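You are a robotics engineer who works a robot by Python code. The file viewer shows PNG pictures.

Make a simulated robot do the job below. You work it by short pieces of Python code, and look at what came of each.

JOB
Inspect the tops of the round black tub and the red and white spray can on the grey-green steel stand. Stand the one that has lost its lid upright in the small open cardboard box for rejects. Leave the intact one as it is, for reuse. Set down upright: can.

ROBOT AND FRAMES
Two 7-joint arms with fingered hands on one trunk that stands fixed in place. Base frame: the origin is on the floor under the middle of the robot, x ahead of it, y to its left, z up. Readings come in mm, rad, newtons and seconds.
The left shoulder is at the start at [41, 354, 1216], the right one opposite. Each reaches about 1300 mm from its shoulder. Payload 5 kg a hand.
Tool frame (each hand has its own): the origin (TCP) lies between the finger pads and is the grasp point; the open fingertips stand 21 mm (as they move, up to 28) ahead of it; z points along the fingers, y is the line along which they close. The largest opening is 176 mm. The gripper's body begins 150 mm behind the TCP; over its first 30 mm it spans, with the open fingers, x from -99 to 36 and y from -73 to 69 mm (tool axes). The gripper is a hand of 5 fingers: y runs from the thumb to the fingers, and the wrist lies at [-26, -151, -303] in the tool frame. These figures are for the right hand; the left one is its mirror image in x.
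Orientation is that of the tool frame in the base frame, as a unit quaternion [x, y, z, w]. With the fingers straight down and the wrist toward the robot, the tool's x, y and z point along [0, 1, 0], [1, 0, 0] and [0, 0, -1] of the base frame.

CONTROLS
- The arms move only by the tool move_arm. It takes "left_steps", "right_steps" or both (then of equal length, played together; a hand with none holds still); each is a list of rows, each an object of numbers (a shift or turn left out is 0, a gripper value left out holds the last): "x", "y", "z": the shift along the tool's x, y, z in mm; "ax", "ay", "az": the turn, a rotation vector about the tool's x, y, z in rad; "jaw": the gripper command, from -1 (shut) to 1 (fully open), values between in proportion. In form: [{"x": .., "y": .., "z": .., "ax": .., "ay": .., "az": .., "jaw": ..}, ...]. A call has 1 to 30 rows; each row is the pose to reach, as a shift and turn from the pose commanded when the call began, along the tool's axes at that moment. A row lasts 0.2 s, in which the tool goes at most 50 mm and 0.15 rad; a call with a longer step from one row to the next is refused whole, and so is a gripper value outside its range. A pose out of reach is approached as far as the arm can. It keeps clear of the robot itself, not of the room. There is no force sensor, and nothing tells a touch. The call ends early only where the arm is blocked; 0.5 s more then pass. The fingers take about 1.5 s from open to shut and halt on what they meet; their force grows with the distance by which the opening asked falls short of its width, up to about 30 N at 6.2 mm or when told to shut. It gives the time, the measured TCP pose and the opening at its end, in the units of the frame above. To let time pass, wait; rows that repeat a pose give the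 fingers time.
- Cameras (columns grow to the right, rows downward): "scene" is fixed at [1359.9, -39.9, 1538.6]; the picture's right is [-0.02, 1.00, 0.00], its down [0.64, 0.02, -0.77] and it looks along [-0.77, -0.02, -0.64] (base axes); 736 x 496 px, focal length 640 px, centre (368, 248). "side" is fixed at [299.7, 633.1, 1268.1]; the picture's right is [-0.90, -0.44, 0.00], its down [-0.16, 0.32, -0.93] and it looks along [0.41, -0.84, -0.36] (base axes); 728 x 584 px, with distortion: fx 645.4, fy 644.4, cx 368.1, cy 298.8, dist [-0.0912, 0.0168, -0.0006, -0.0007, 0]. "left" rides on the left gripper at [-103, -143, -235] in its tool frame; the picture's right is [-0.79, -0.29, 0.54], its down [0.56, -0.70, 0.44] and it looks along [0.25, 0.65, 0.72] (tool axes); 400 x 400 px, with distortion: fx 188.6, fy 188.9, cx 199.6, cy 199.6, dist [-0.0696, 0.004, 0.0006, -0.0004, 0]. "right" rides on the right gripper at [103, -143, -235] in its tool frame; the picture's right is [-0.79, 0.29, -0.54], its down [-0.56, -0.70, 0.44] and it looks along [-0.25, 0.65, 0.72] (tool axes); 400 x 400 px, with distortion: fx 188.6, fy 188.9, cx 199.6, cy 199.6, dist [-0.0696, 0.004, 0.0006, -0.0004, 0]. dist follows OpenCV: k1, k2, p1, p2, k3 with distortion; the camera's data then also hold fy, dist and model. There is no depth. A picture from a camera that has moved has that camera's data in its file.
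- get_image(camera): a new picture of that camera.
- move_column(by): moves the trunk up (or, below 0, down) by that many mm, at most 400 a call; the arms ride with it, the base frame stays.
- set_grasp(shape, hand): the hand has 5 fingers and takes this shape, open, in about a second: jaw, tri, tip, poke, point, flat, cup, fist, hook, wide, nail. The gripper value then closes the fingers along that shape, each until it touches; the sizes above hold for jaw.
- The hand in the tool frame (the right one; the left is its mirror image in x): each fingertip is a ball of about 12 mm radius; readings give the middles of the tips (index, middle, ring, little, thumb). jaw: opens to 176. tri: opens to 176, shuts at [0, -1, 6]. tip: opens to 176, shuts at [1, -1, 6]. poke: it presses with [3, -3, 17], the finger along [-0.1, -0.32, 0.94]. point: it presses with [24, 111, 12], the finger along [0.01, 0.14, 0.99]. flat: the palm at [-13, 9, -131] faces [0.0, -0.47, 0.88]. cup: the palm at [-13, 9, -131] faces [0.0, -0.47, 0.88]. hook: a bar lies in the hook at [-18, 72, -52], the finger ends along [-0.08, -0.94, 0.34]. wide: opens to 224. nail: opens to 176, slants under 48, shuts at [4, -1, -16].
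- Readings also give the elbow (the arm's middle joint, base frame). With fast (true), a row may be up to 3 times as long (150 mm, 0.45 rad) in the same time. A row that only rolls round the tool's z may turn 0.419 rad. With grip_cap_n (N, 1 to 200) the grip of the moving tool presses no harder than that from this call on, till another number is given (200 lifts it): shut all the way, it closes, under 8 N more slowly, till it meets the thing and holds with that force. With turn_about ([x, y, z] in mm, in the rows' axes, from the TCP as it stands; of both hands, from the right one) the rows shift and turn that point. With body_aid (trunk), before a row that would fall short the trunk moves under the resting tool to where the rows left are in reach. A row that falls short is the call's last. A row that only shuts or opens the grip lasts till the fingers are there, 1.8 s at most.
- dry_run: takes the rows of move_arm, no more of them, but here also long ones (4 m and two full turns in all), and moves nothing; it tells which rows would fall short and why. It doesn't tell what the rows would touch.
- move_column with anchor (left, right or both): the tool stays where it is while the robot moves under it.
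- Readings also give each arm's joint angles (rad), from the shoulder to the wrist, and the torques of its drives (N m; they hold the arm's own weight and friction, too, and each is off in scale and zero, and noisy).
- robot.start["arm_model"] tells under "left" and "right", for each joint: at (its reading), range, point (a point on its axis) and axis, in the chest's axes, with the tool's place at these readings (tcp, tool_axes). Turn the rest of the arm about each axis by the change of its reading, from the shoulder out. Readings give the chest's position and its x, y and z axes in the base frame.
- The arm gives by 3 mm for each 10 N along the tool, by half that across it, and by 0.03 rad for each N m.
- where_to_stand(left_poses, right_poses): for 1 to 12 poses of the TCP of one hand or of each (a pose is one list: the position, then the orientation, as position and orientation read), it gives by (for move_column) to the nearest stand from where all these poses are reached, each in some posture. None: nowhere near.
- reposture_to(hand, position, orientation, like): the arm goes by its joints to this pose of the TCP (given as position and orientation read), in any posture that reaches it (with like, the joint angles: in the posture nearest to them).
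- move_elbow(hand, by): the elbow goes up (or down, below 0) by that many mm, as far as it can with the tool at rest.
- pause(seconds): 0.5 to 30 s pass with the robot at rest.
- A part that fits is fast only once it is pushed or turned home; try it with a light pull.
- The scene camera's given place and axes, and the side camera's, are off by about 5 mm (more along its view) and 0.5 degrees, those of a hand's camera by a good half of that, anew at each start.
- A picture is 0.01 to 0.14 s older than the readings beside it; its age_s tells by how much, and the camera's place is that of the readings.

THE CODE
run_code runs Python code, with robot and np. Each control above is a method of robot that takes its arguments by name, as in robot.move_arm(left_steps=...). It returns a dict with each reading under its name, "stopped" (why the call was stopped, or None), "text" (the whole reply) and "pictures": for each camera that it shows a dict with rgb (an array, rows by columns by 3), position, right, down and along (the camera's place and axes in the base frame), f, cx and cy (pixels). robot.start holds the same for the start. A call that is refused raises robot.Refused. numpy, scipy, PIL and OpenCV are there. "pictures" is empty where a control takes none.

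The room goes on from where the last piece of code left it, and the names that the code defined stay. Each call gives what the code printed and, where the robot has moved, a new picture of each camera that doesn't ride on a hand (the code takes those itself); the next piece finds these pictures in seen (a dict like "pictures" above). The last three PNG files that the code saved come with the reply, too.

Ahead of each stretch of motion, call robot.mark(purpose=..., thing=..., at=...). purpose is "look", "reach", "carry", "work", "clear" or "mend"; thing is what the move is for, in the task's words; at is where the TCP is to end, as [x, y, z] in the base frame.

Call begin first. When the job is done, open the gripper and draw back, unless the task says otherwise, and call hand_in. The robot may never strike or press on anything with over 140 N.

Request:
begin()

```text
The code runs in /workdir/runs/start0.
time_s: 0.0
left_position: [653.9, 279.5, 1113.5]
left_orientation: [0.706, 0.708, 0.0, -0.002]
left_gripper_width: 175.6
left_shape: jaw
left_fingertips: [[-10.8, 99.6, 5.9], [19.0, 99.6, 6.6], [47.9, 101.0, 0.5], [75.0, 97.6, -31.9], [0.9, -101.1, 3.7]]
left_joint angles: [1.395, 0.723, -0.731, 2.229, 1.093, -2.032, 1.105]
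left_joint torques: [60.89, -0.79, 25.81, -1.98, -4.83, 2.42, 0.37]
left_elbow: [425.3, 665.2, 1140.4]
right_position: [795.1, -358.4, 1075.6]
right_orientation: [0.707, 0.707, -0.001, 0.0]
right_gripper_width: 175.6
right_shape: jaw
right_fingertips: [[10.6, 99.6, 6.2], [-19.2, 100.1, 7.9], [-48.2, 100.1, -0.2], [-74.7, 98.4, -31.7], [0.6, -101.6, 4.1]]
right_joint angles: [1.169, 0.616, -0.49, 1.925, 0.785, -1.948, 0.646]
right_joint torques: [61.5, 8.93, 20.43, 11.03, -2.29, 4.71, 0.14]
right_elbow: [428.1, -630.1, 1048.4]
trunk travel left (down, up): [-375.0, 426.0]
chest position: [39.2, -0.5, 1216.7]
chest axes: [[0.9952, 0.0001, -0.0983], [-0.0001, 1.0, 0.0], [0.0983, 0.0001, 0.9952]]
at 0 s; pictures: scene, side
```

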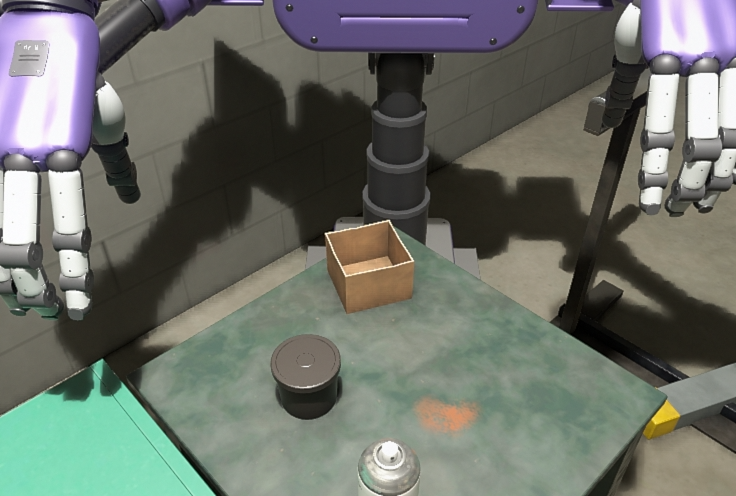

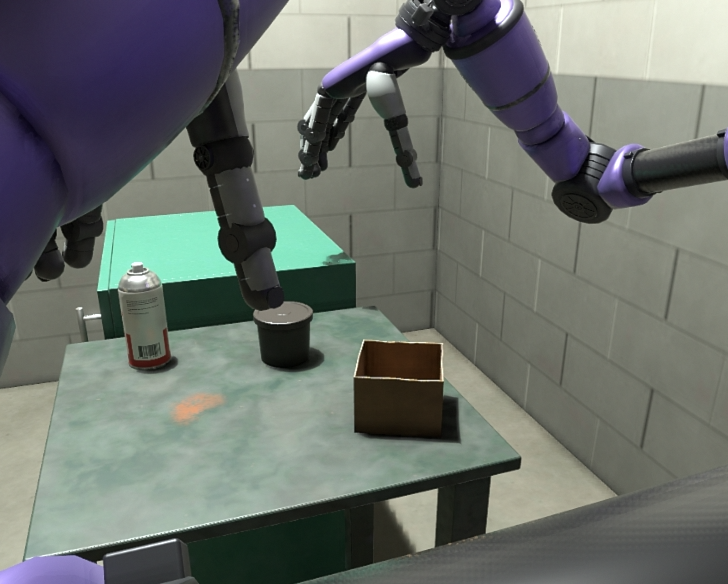

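```python
from PIL import Image
import cv2, json
S=robot.start
print(S.keys())
for k,p in S['pictures'].items():
    print(k,{a:b for a,b in p.items() if a!='rgb'})
print(json.dumps(S['arm_model'],default=str))
def crop(p,box,s,name):
    im=Image.fromarray(np.asarray(p['rgb']).astype(np.uint8)).crop(box)
    im=im.resize((im.width*s,im.height*s),Image.BICUBIC); im.save(name)
crop(S['pictures']['scene'],(250,200,470,496),4,'a.png')
crop(S['pictures']['side'],(100,240,340,390),5,'b.png')
crop(S['pictures']['side'],(330,320,530,490),5,'c.png')
```

```text
dict_keys(['stopped', 'text', 'time_s', 'left_position', 'left_orientation', 'left_gripper_width', 'left_shape', 'left_fingertips', 'left_joint angles', 'left_joint torques', 'left_elbow', 'right_position', 'right_orientation', 'right_gripper_width', 'right_shape', 'right_fingertips', 'right_joint angles', 'right_joint torques', 'right_elbow', 'trunk travel left (down, up)', 'chest position', 'chest axes', 'pictures', 'arm_model'])
scene {'position': array([1359.9,  -39.9, 1538.6]), 'right': array([-0.0249,  0.9997,  0.    ]), 'down': array([ 0.6388,  0.0159, -0.7692]), 'along': array([-0.769 , -0.0192, -0.639 ]), 'f': 640.5, 'cx': 368.0, 'cy': 248.0, 'age_s': 0.041}
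right {'position': array([ 651.5, -256.1, 1310.2]), 'right': array([ 0.2877, -0.7905,  0.5407]), 'down': array([-0.7024, -0.558 , -0.4419]), 'along': array([ 0.651 , -0.2526, -0.7158]), 'f': 188.6, 'cx': 199.6, 'cy': 199.6, 'fy': 188.9, 'dist': array([-0.0696,  0.004 ,  0.0006, -0.0004,  0.    ]), 'model': 'radial', 'age_s': 0.046}
left {'position': array([ 511.6,  176.2, 1349.2]), 'right': array([-0.2869, -0.7897, -0.5422]), 'down': array([-0.7025,  0.5583, -0.4414]), 'along': array([ 0.6513,  0.2543, -0.7149]), 'f': 188.6, 'cx': 199.6, 'cy': 199.6, 'fy': 188.9, 'dist': array([-0.0696,  0.004 ,  0.0006, -0.0004,  0.    ]), 'model': 'radial', 'age_s': 0.051}
side {'position': array([ 299.7,  633.1, 1268.1]), 'right': array([-0.9001, -0.4358,  0.    ]), 'down': array([-0.1555,  0.3213, -0.9341]), 'along': array([ 0.4071, -0.8408, -0.3569]), 'f': 645.4, 'cx': 368.1, 'cy': 298.8, 'fy': 644.4, 'dist': array([-0.0912,  0.0168, -0.0006, -0.0007,  0.    ]), 'model': 'radial', 'age_s': 0.026}
{"left": {"at": [1.39452, 0.72274, -0.73182, 2.22861, 1.0924, -2.03121, 1.10427], "range": [[-1.15192, 2.96706], [-0.40143, 2.56563], [-2.56563, 2.56563], [0.03491, 2.51327], [-2.86234, 2.86234], [-2.00713, 2.00713], [-3.00197, 3.00197]], "point": [[2.4, 268.3, -0.8], [2.4, 354.1, -0.8], [113.3, 453.1, -18.8], [392.4, 665.9, -36.7], [424.6, 555.7, 62.9], [420.6, 304.8, 250.5], [458.5, 304.8, 210.6]], "axis": [[0.0, -1.0, 0.0], [0.1611, 0.0, 0.9869], [-0.7402, -0.6615, 0.1208], [0.378, -0.5579, -0.7388], [0.0125, 0.801, -0.5985], [-0.6478, -0.4495, -0.6151], [-0.6879, -0.0017, 0.7258]], "slides": [false, false, false, false, false, false, false], "tcp": [604.5, 279.1, -33.3], "tool_axes": [[-0.0009, 1.0, 0.0015], [0.9936, 0.0007, 0.1126], [0.1126, 0.0016, -0.9936]]}, "right": {"at": [1.16937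, 0.61645, -0.48956, 1.92562, 0.78627, -1.94831, 0.64595], "range": [[-1.15192, 2.96706], [-0.40143, 2.56563], [-2.56563, 2.56563], [0.03491, 2.51327], [-2.86234, 2.86234], [-2.00713, 2.00713], [-3.00197, 3.00197]], "point": [[2.4, -268.4, -0.8], [2.4, -354.2, -0.8], [115.6, -440.8, -46.9], [401.2, -628.7, -128.2], [476.8, -561.0, -15.1], [566.4, -385.3, 228.4], [604.2, -385.4, 188.4]], "axis": [[0.0, -1.0, 0.0], [-0.3774, 0.0, -0.9261], [0.7556, -0.5781, -0.3079], [-0.295, -0.7201, 0.628], [0.2859, 0.5606, 0.7772], [0.4368, -0.7981, 0.415], [0.6875, -0.0013, -0.7262]], "slides": [false, false, false, false, false, false, false], "tcp": [750.1, -359.6, -55.5], "tool_axes": [[0.0004, 1.0, -0.0015], [0.9937, -0.0002, 0.1121], [0.1121, -0.0015, -0.9937]]}}
at 0 s; pictures: a.png, b.png, c.png
```

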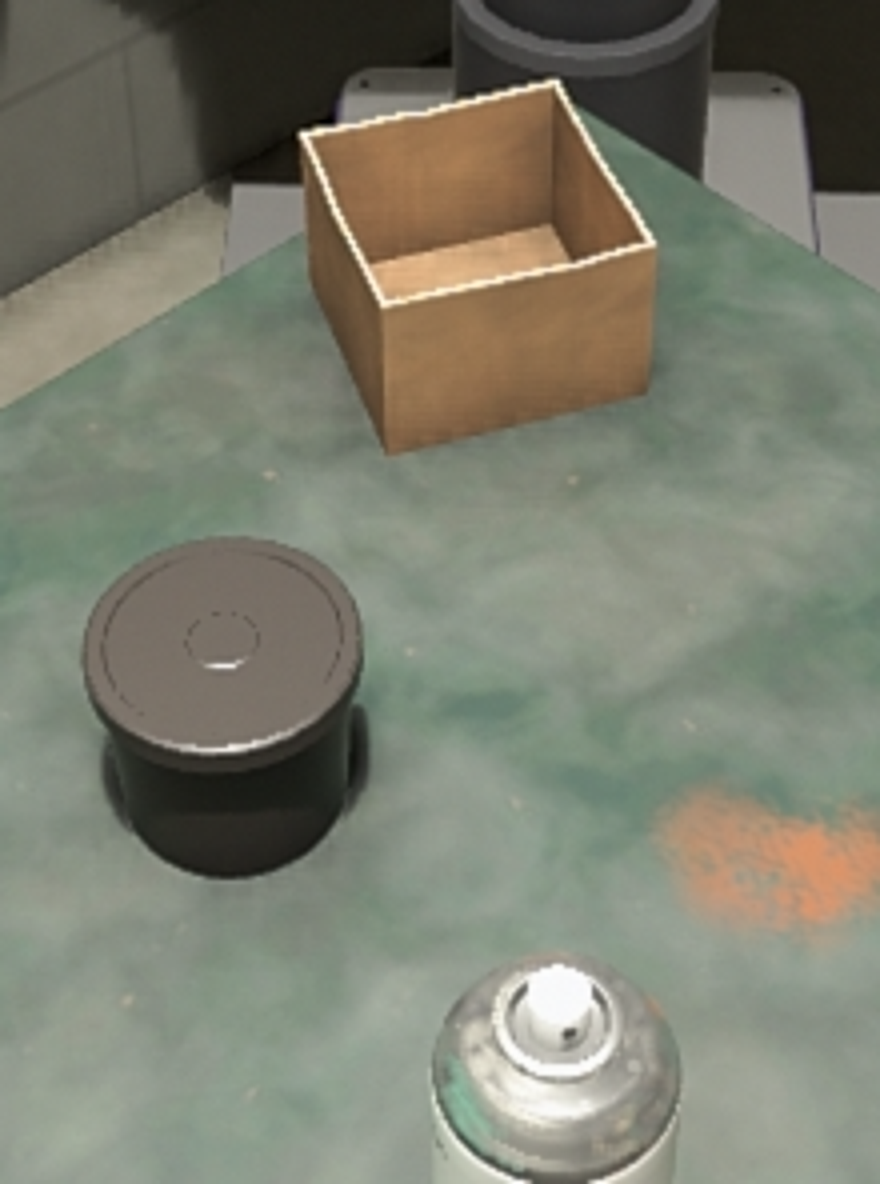

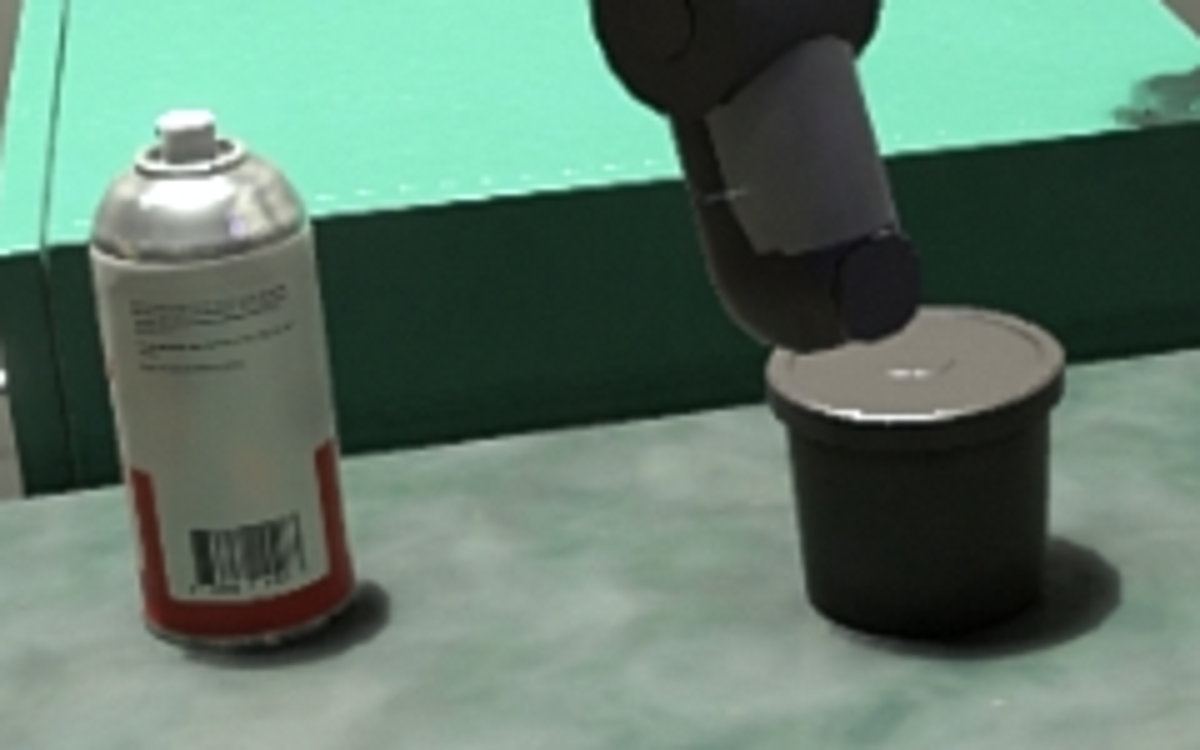

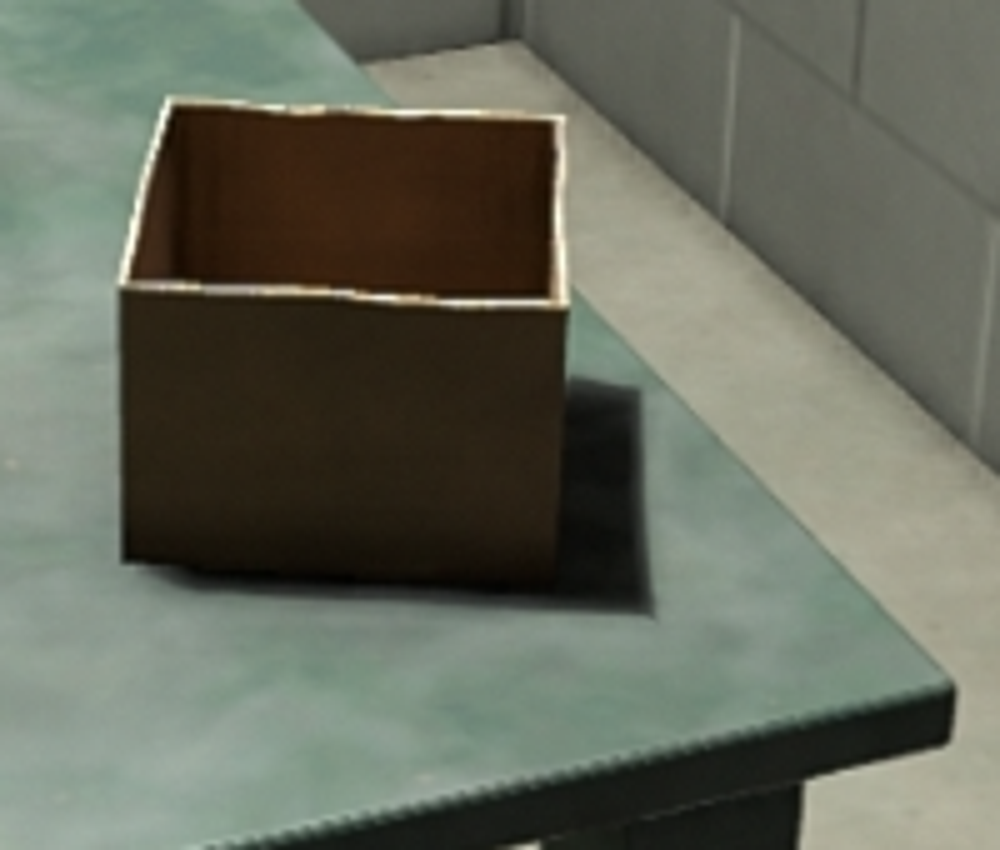

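```python
P=S['pictures']
def ray(p,u,v):
    K=np.array([[p['f'],0,p['cx']],[0,p.get('fy',p['f']),p['cy']],[0,0,1.]])
    d=np.array(p.get('dist',np.zeros(5)),float)
    xy=cv2.undistortPointsIter(np.array([[[u,v]]],float),K,d,None,None,(3,100,1e-9))[0,0]
    r=xy[0]*np.array(p['right'])+xy[1]*np.array(p['down'])+np.array(p['along'])
    return np.array(p['position'],float),r/np.linalg.norm(r)
def proj(p,X):
    X=np.atleast_2d(np.array(X,float))-p['position']
    c=np.stack([X@p['right'],X@p['down'],X@p['along']],1)
    K=np.array([[p['f'],0,p['cx']],[0,p.get('fy',p['f']),p['cy']],[0,0,1.]])
    return cv2.projectPoints(c,np.zeros(3),np.zeros(3),K,np.array(p.get('dist',np.zeros(5)),float))[0][:,0]
def tri(*obs):
    A=np.zeros((3,3));b=np.zeros(3);R=[]
    for p,u,v in obs:
        o,r=ray(p,u,v);M=np.eye(3)-np.outer(r,r);A+=M;b+=M@o;R.append((o,M))
    X=np.linalg.solve(A,b)
    return X.round(1),[round(np.linalg.norm(M@(X-o)),1) for o,M in R]
def onz(p,u,v,z):
    o,r=ray(p,u,v);return (o+r*(z-o[2])/r[2]).round(1)
sc=lambda x,y:(P['scene'],250+x/4-.5,200+y/4-.5)
sb=lambda x,y:(P['side'],100+x/5-.5,240+y/5-.5)
sd=lambda x,y:(P['side'],330+x/5-.5,320+y/5-.5)
print('nozzle top',tri(sc(560,990),sb(186,120)))
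print('tub top',tri(sc(223,640),sb(915,362)))
print('box far-right(robot -y)',tri(sc(385,304),sd(168,99)))
print('box far-left',tri(sc(654,243),sd(121,286)))
print('box near-left',tri(sc(556,82),sd(567,304)))
print('box near-right',tri(sc(302,134),sd(563,118)))
print('box bottom far-left',tri(sc(647,393),sd(124,562)))
print('stand corner', tri((P['scene'],666,398),(P['side'],22,562)))
for k in ['left','right']:
    Image.fromarray(P[k]['rgb']).resize((1000,1000),Image.BICUBIC).save(k+'.png')
```

```text
nozzle top (array([997.8, -27. , 981.1]), [np.float64(0.8), np.float64(0.8)])
tub top (array([ 816.6, -134.4,  897. ]), [np.float64(0.6), np.float64(0.6)])
box far-right(robot -y) (array([657.2, -90.2, 900.6]), [np.float64(0.4), np.float64(0.4)])
box far-left (array([619.7,  10.8, 899.7]), [np.float64(0.9), np.float64(0.9)])
box near-left (array([518.7, -26.9, 899.7]), [np.float64(0.5), np.float64(0.5)])
box near-right (array([ 556. , -128.6,  899.6]), [np.float64(0.8), np.float64(0.8)])
box bottom far-left (array([619.7,  11.3, 820.9]), [np.float64(0.5), np.float64(0.5)])
stand corner (array([804. , 357.1, 816.5]), [np.float64(0.7), np.float64(0.7)])
at 0 s; pictures: left.png, right.png
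```

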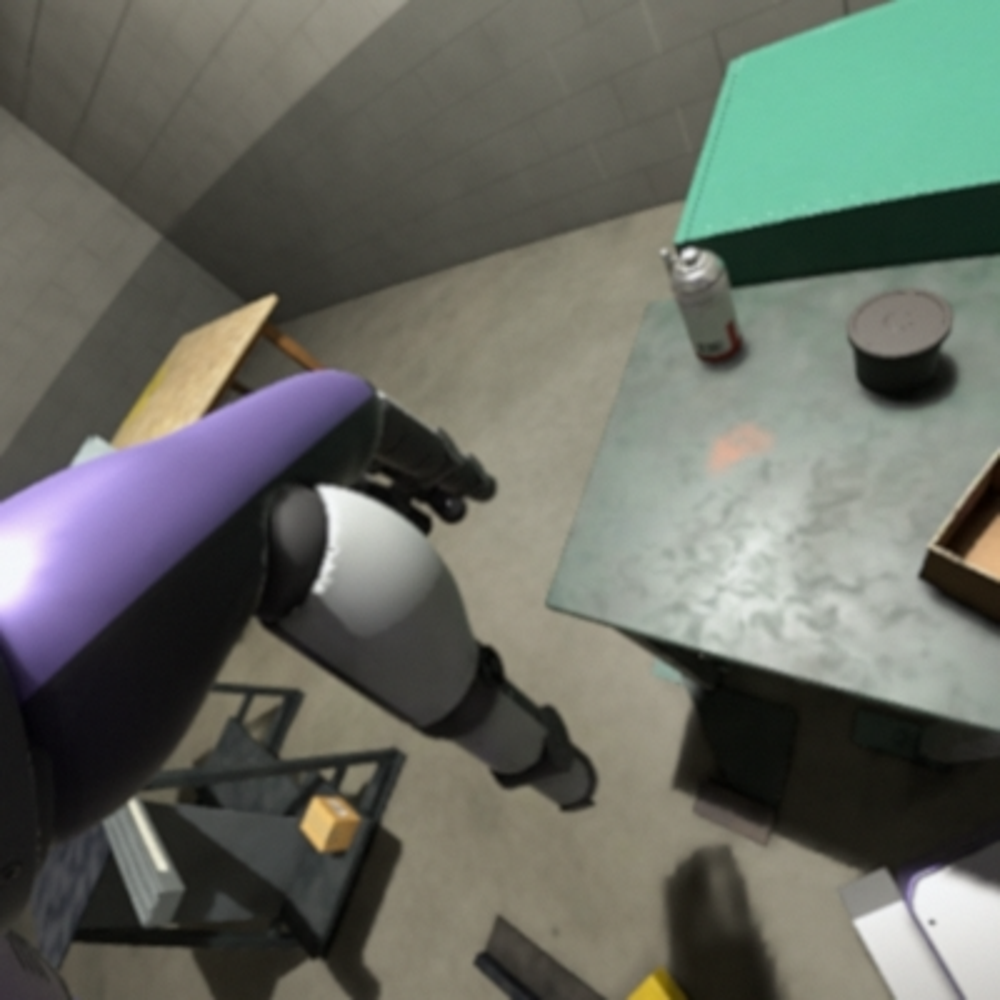

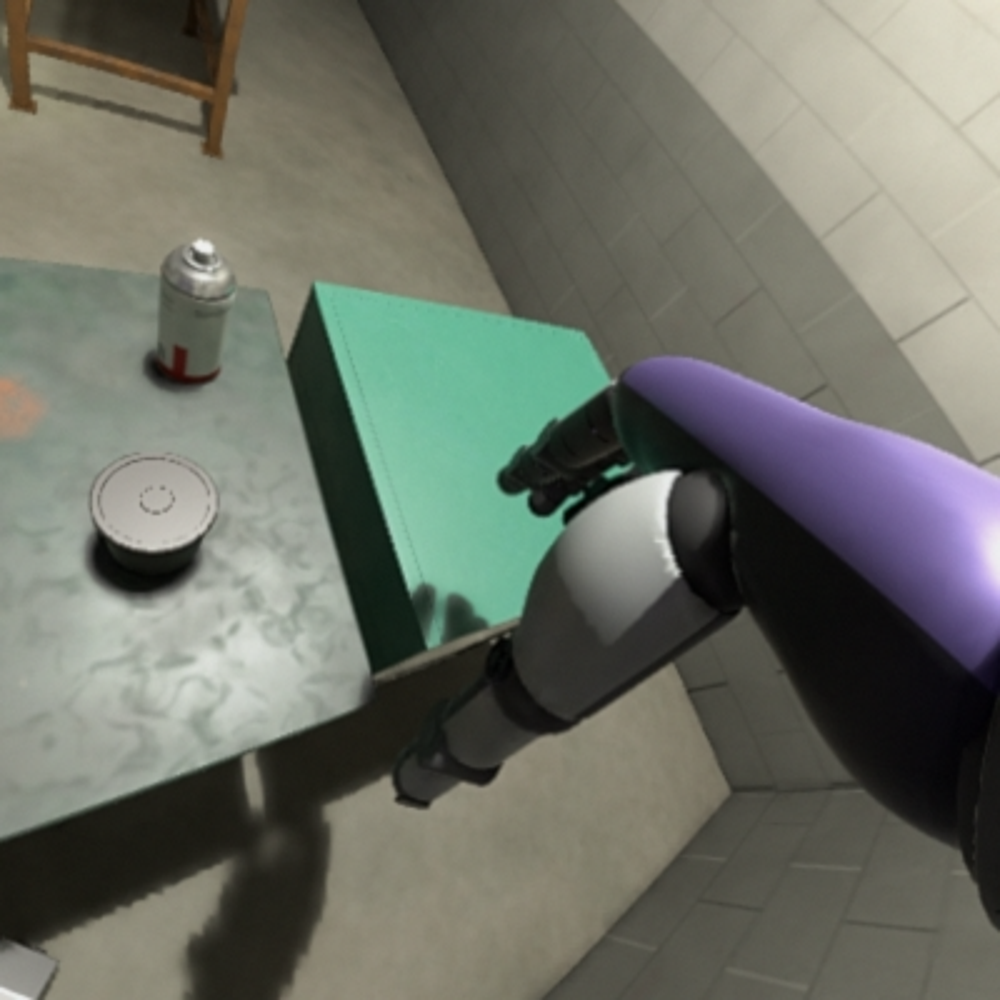

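```python
from PIL import ImageDraw
def overlay(p,curves,box,s,name):
    im=Image.fromarray(np.asarray(p['rgb']).astype(np.uint8)).crop(box)
    im=im.resize((im.width*s,im.height*s),Image.BICUBIC);d=ImageDraw.Draw(im)
    for c,col in curves:
        uv=(proj(p,c)+.5-np.array(box[:2]))*s
        d.line([tuple(q) for q in uv],fill=col,width=1)
    if name: im.save(name)
    return im
def circ(x,y,z,r):
    t=np.linspace(0,2*np.pi,60);return np.stack([x+r*np.cos(t),y+r*np.sin(t),z+0*t],1)
cx,cy=997.8,-27
cur=[(circ(cx,cy,821,31),'yellow'),(circ(cx,cy,947,31.5),'red'),(circ(cx,cy,981,8),'blue'),(circ(cx,cy,970,15),'cyan')]
overlay(P['side'],cur,(105,250,195,385),7,'a.png')
overlay(P['scene'],cur,(340,420,440,496),8,'b.png')
a=overlay(P['right'],cur,(50,85,110,165),10,None);b=overlay(P['left'],cur,(250,85,310,165),10,None)
im=Image.new('RGB',(1200,800));im.paste(a,(0,0));im.paste(b,(600,0));im.save('c.png')
from scipy.spatial.transform import Rotation as Rot, Slerp
R0=Rot.from_matrix(np.array([[0,1,0],[1,0,0],[0,0,-1.]]).T)
def Ryaw(d): return Rot.from_euler('z',d,degrees=True)*R0
def row(p0,r0,p,r,jaw=None):
    d=r0.inv().apply(np.array(p,float)-p0);a=(r0.inv()*r).as_rotvec()
    o=dict(x=d[0],y=d[1],z=d[2],ax=a[0],ay=a[1],az=a[2]);o={k:float(v) for k,v in o.items()}
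    if jaw is not None:o['jaw']=float(jaw)
    return o
p0=np.array(S['right_position']);r0=Rot.from_quat(S['right_orientation'])
for y1,y2 in [(0,0),(20,20),(30,30),(20,45),(45,45),(30,60)]:
    pts=[([998,-27,1050],y1),([998,-27,940],y1),([998,-27,1050],y1),([588,-59,1050],y2),([588,-59,943],y2),([588,-59,1050],y2)]
    r=robot.dry_run(right_steps=[row(p0,r0,p,Ryaw(y)) for p,y in pts])
    print(y1,y2,r['text'])
```

```text
0 0 every row is in reach
right fingertips at the last pose, as now bent (base frame): [[687.0, -49.0, 1045.0], [687.0, -79.0, 1044.0], [688.0, -108.0, 1051.0], [685.0, -135.0, 1083.0], [486.0, -60.0, 1046.0]]
20 20 every row is in reach
right fingertips at the last pose, as now bent (base frame): [[677.0, -16.0, 1045.0], [687.0, -44.0, 1044.0], [698.0, -71.0, 1051.0], [705.0, -97.0, 1083.0], [492.0, -95.0, 1046.0]]
30 30 every row is in reach
right fingertips at the last pose, as now bent (base frame): [[668.0, -1.0, 1045.0], [683.0, -27.0, 1044.0], [698.0, -51.0, 1051.0], [709.0, -76.0, 1083.0], [500.0, -111.0, 1046.0]]
20 45 every row is in reach
right fingertips at the last pose, as now bent (base frame): [[650.0, 18.0, 1045.0], [671.0, -3.0, 1044.0], [692.0, -23.0, 1051.0], [709.0, -44.0, 1083.0], [516.0, -132.0, 1046.0]]
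45 45 every row is in reach
right fingertips at the last pose, as now bent (base frame): [[650.0, 18.0, 1045.0], [671.0, -3.0, 1044.0], [692.0, -23.0, 1051.0], [709.0, -44.0, 1083.0], [516.0, -132.0, 1046.0]]
30 60 every row is in reach
right fingertips at the last pose, as now bent (base frame): [[628.0, 32.0, 1045.0], [653.0, 17.0, 1044.0], [679.0, 3.0, 1051.0], [701.0, -13.0, 1083.0], [536.0, -148.0, 1046.0]]
at 0 s; pictures: scene, side, a.png, b.png, c.png
```

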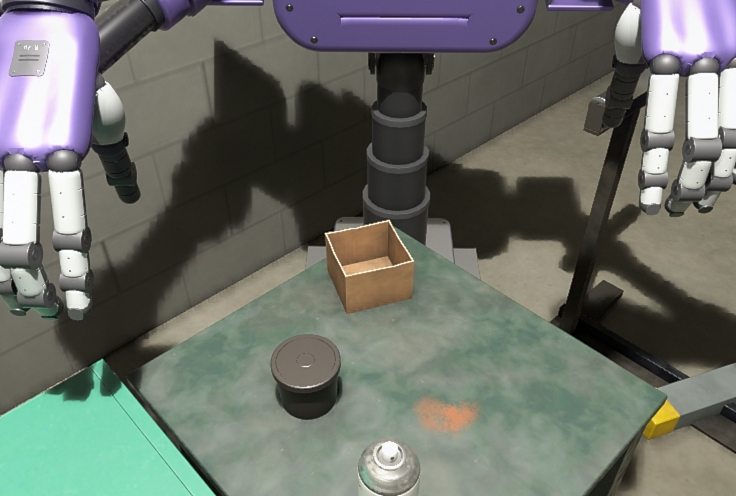

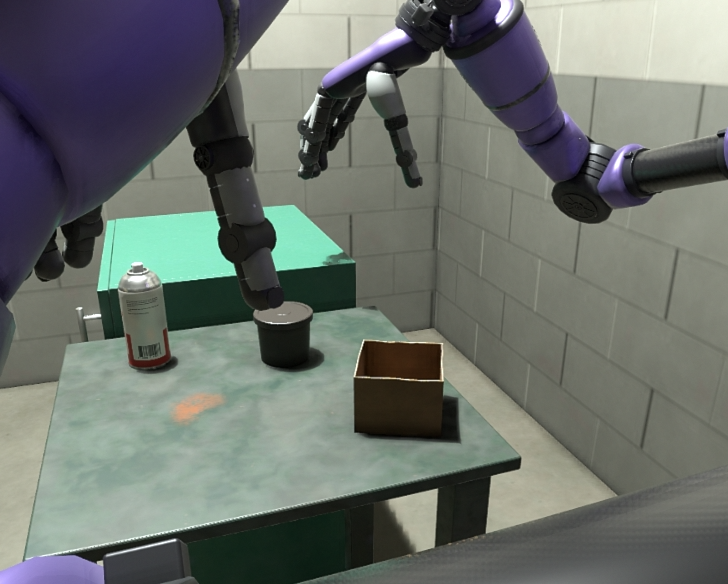

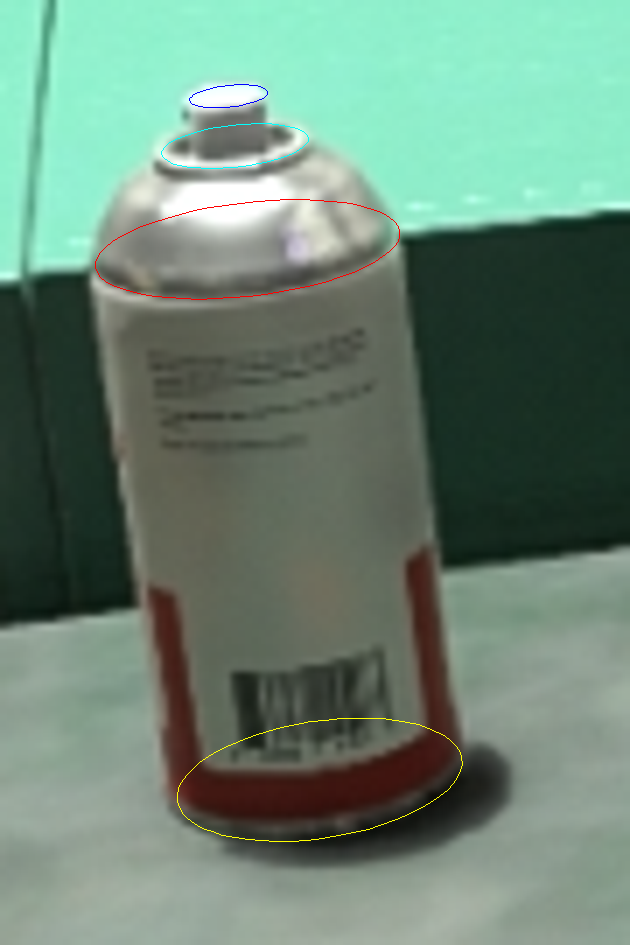

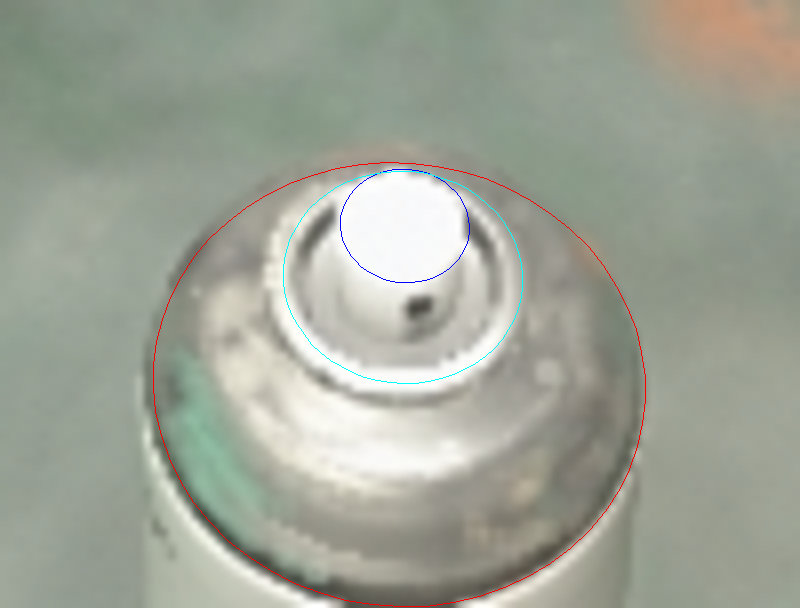

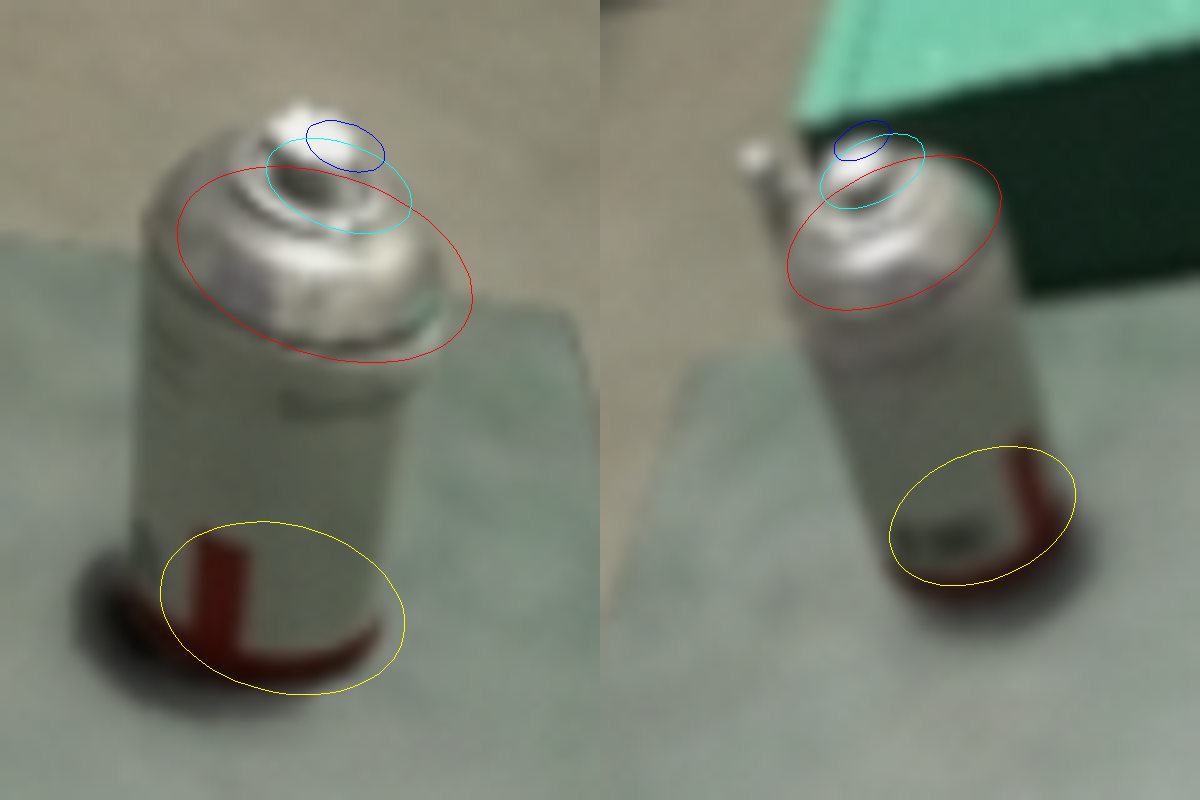

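```python
from scipy.interpolate import CubicSpline
cmd={'p':p0.copy(),'r':r0,'jaw':1.0}
def plan(pts,r1=None,jaw1=None,n=None,vmax=42,ease=True):
    pa,ra,ja=cmd['p'],cmd['r'],cmd['jaw']
    r1=ra if r1 is None else r1
    C=np.array([pa]+[np.array(q,float) for q in pts])
    t=np.linspace(0,1,400)[:,None]
    from math import comb
    m=len(C)-1
    B=sum(comb(m,i)*t**i*(1-t)**(m-i)*C[i] for i in range(m+1))   # Bezier
    L=np.r_[0,np.cumsum(np.linalg.norm(np.diff(B,axis=0),axis=1))]
    if n is None: n=max(3,int(np.ceil(L[-1]/vmax*1.35)))
    u=np.linspace(0,1,1001); v=np.clip(np.minimum(u,1-u)/0.25,0,1); v=np.sin(v*np.pi/2)+.05; s=np.cumsum(v); s=(s-s[0])/(s[-1]-s[0])
    sl=Slerp([0,1],Rot.concatenate([ra,r1]));rows=[];W=[]
    for i in range(1,n+1):
        f=float(np.interp(i/n,u,s)); p=np.array([np.interp(f*L[-1],L,B[:,k]) for k in range(3)])
        rows.append(row(pa,ra,p,sl(f),None if jaw1 is None else ja+(jaw1-ja)*f));W.append(p)
    return rows,np.array(W),dict(p=C[-1].copy(),r=r1,jaw=ja if jaw1 is None else jaw1)
def go(rows,new,**k):
    r=robot.move_arm(right_steps=rows,**k);cmd.update(new)
    print('stopped',r['stopped']);
    for k in ['time_s','right_position','right_orientation','right_gripper_width','right_fingertips','right_joint angles','right_joint torques','right_elbow','left_position','chest position']: print(k,r[k])
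    return r
tgt=[998,-20,1035]
robot.mark(purpose='reach',thing='red and white spray can',at=[998,-20,940])
r=robot.set_grasp(shape='tri',hand='right');print(r['right_fingertips'],r['right_position'])
rows,W,new=plan([[880,-200,1085],[985,-40,1080],tgt],Ryaw(20),0.45)
print(W.round())
r=go(rows,new)
h1=robot.get_image(camera='right')['pictures']['right']
Image.fromarray(h1['rgb']).resize((1000,1000),Image.BICUBIC).save('right.png')
```

```text
[[15.0, 99.2, 6.1], [-15.5, 99.6, 6.1], [-44.7, -14.0, -88.7], [-64.1, -16.1, -99.1], [0.6, -101.6, 4.1]] [794.7, -358.8, 1075.5]
[[ 800. -349. 1076.]
 [ 812. -327. 1077.]
 [ 829. -296. 1078.]
 [ 848. -264. 1079.]
 [ 867. -231. 1080.]
 [ 886. -199. 1079.]
 [ 905. -167. 1078.]
 [ 925. -135. 1075.]
 [ 945. -103. 1072.]
 [ 965.  -72. 1065.]
 [ 983.  -44. 1056.]
 [ 995.  -25. 1043.]
 [ 998.  -20. 1035.]]
stopped None
time_s 4.8
right_position [996.0, -21.7, 1036.4]
right_orientation [0.575, 0.818, 0.001, 0.0]
right_gripper_width 129.7
right_fingertips [[14.6, 76.1, 6.8], [-15.1, 76.2, 7.0], [-42.9, -11.9, -96.9], [-64.2, -14.0, -108.3], [-0.6, -78.7, 5.4]]
right_joint angles [1.477, 0.112, -0.892, 1.122, 0.785, -1.457, 0.419]
right_joint torques [82.66, -0.43, 21.85, 19.46, -1.68, 4.73, 0.06]
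right_elbow [537.5, -380.1, 1151.6]
left_position [654.0, 280.8, 1113.4]
chest position [37.5, -0.7, 1217.9]
at 5 s; pictures: scene, side, right.png
```

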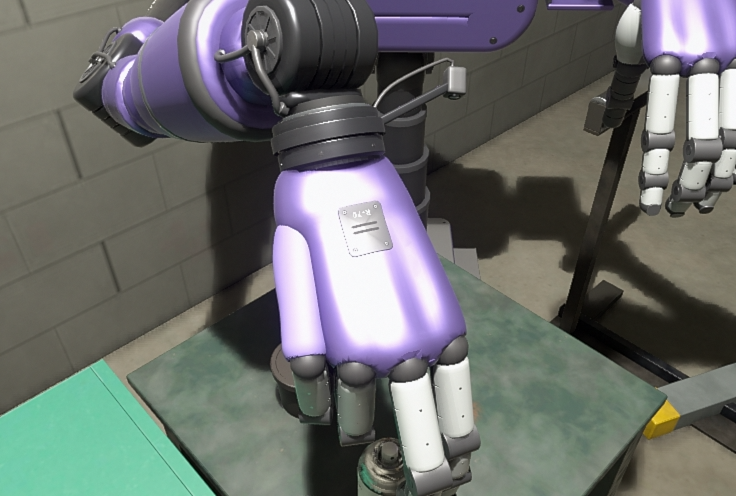

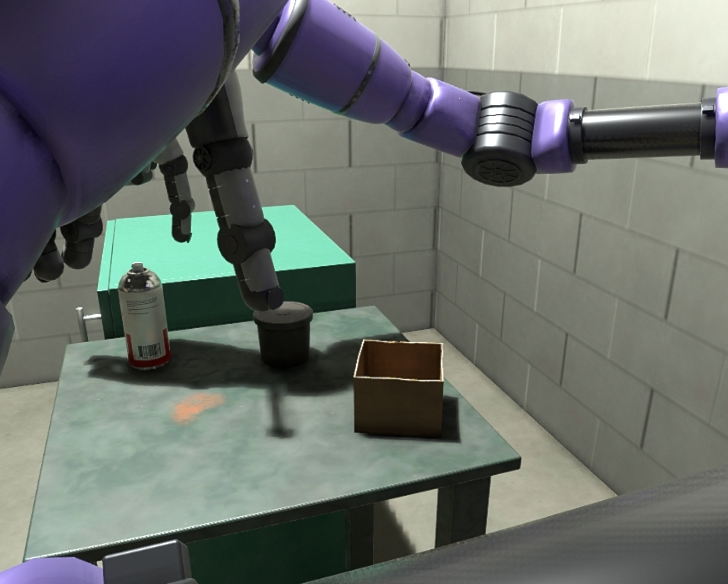

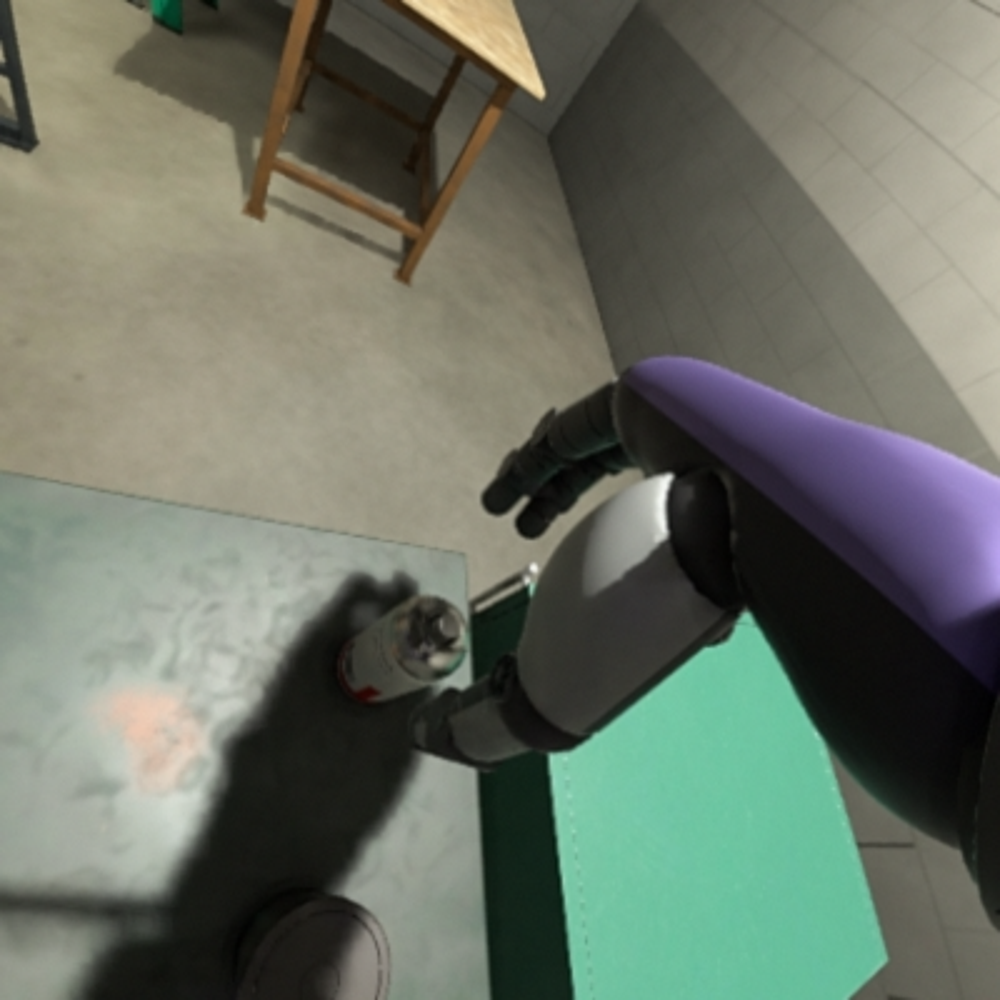

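```python
def tips(r): return np.array(r['right_position'])+Rot.from_quat(r['right_orientation']).apply(np.array(r['right_fingertips']))
def ball(p,c,rad=12):
    a=c-p['position'];a/=np.linalg.norm(a);u=np.cross(a,[0,0,1]);u/=np.linalg.norm(u);v=np.cross(a,u)
    t=np.linspace(0,2*np.pi,40)[:,None];return c+rad*(np.cos(t)*u+np.sin(t)*v)
def can(cx,cy,dz=0): return [(circ(cx,cy,821+dz,31),'yellow'),(circ(cx,cy,946+dz,32),'red'),(circ(cx,cy,981+dz,8),'blue'),(circ(cx,cy,970+dz,15),'cyan')]
T=tips(r);print(T.round())
overlay(h1,can(998,-27)+[(ball(h1,t),'lime') for t in T[[0,1,4]]],(120,175,240,320),8,'a.png')
overlay(seen['side'],can(998,-27)+[(ball(seen['side'],t),'lime') for t in T[[0,1,4]]],(90,150,220,385),5,'b.png')
overlay(seen['scene'],can(998,-27)+[(ball(seen['scene'],t),'lime') for t in T[[0,1,4]]],(330,380,490,496),6,'c.png')
```

```text
[[1063.   18. 1030.]
 [1073.  -10. 1030.]
 [ 999.  -66. 1133.]
 [1004.  -87. 1145.]
 [ 922.  -49. 1031.]]
at 5 s; pictures: a.png, b.png, c.png
```

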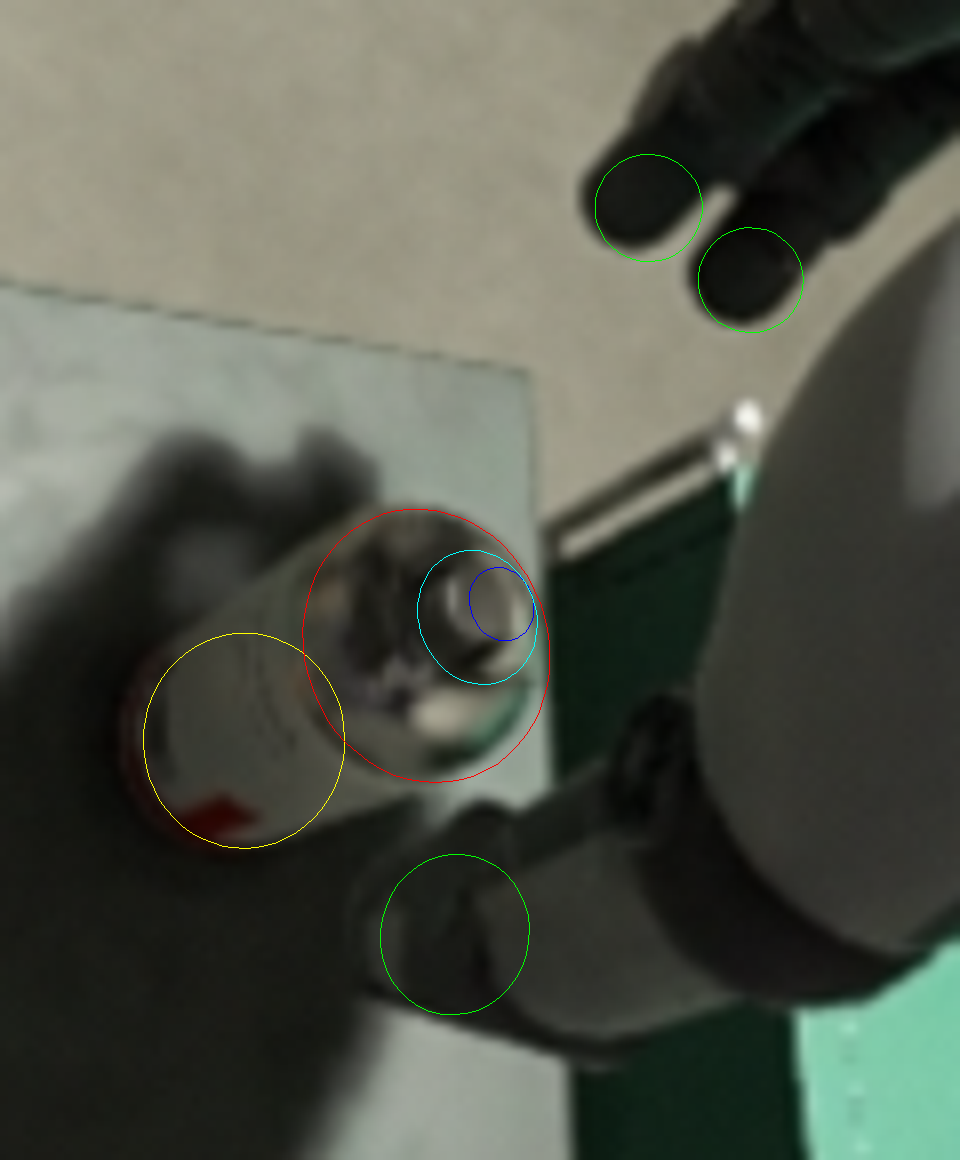

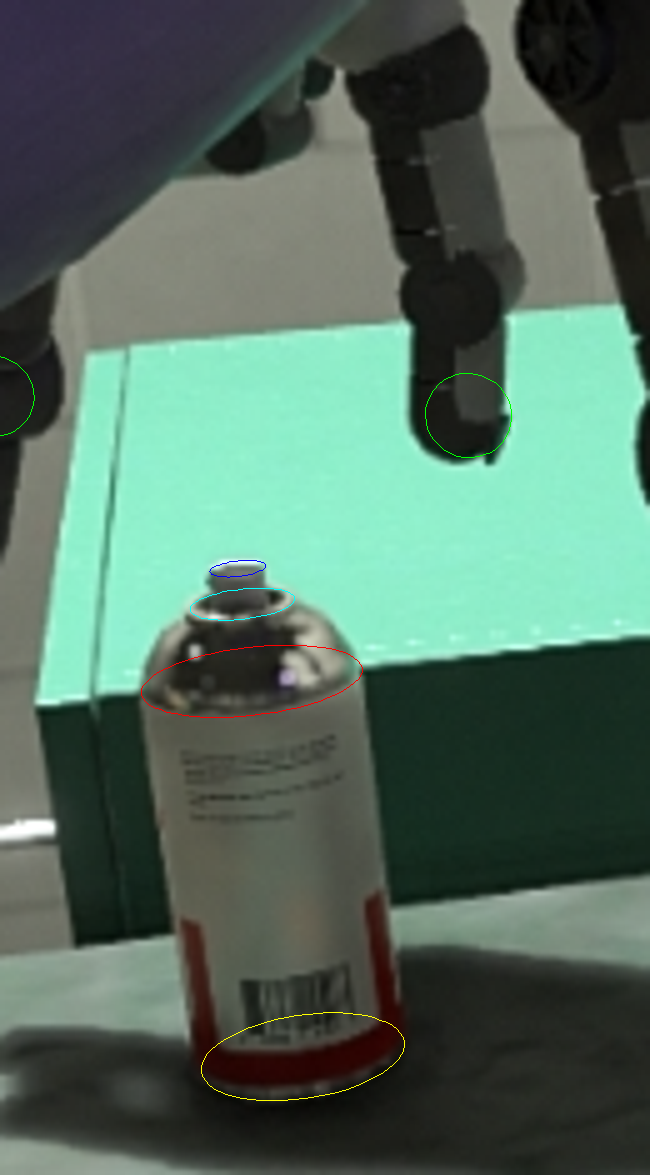

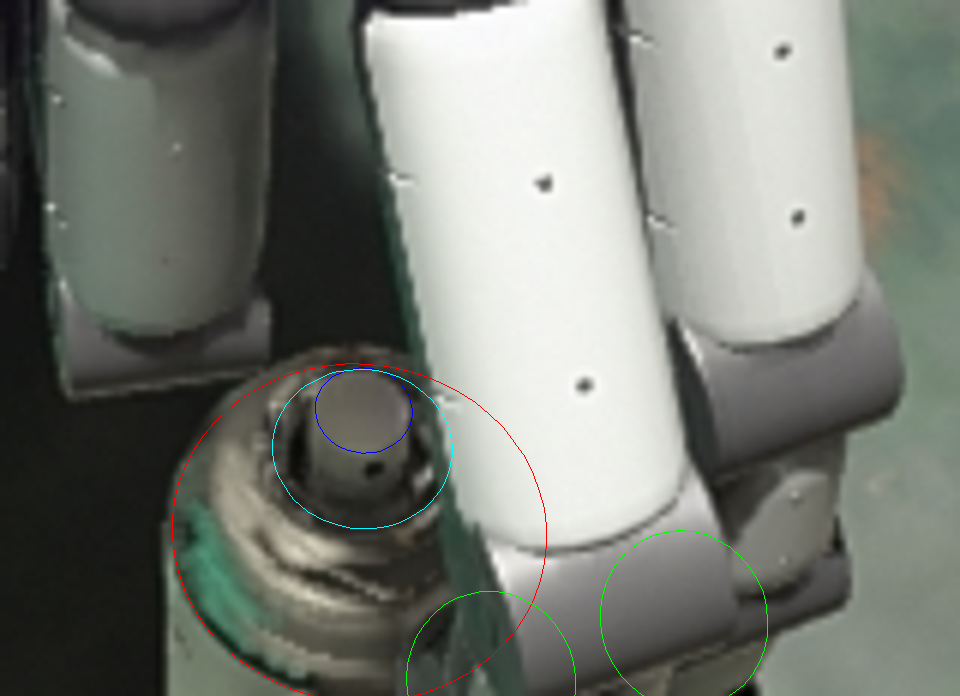

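```python
robot.mark(purpose='reach',thing='red and white spray can',at=[997,-24,932])
rows,W,new=plan([[997,-24,1000],[997,-24,932]],None,0.12,n=5)
print(W.round())
last=dict(rows[-1]);rows.append(dict(last));
c=dict(last);c['jaw']=-1.0;rows.append(c);new['jaw']=-1.0
r=go(rows,new)
h2=robot.get_image(camera='right')['pictures']['right']
T=tips(r);print(T.round())
overlay(h2,[],(120,150,300,330),5,'a.png')
s2=robot.get_image(camera='side')['pictures']['side']
overlay(s2,can(998,-27),(90,200,220,385),5,'b.png')
```

```text
[[ 998.  -21. 1021.]
 [ 997.  -23.  996.]
 [ 997.  -24.  971.]
 [ 997.  -24.  946.]
 [ 997.  -24.  932.]]
stopped None
time_s 11.4
right_position [999.1, -22.4, 958.2]
right_orientation [0.576, 0.816, 0.041, 0.017]
right_gripper_width 30.9
right_fingertips [[14.2, 69.6, 5.5], [-16.1, 7.9, 7.5], [-44.4, -12.0, -97.0], [-63.0, -14.2, -107.7], [0.6, -15.6, 5.2]]
right_joint angles [1.34, 0.173, -0.916, 1.241, 0.707, -1.323, 0.48]
right_joint torques [45.06, -3.84, 6.6, 8.4, 1.25, -2.08, -0.72]
right_elbow [521.7, -413.4, 1083.3]
left_position [652.6, 279.4, 1115.4]
chest position [37.2, -0.1, 1217.0]
[[1060.   14.  959.]
 [1012.  -35.  951.]
 [ 995.  -73. 1053.]
 [ 999.  -92. 1063.]
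 [ 985.  -27.  952.]]
at 12 s; pictures: scene, side, a.png, b.png
```

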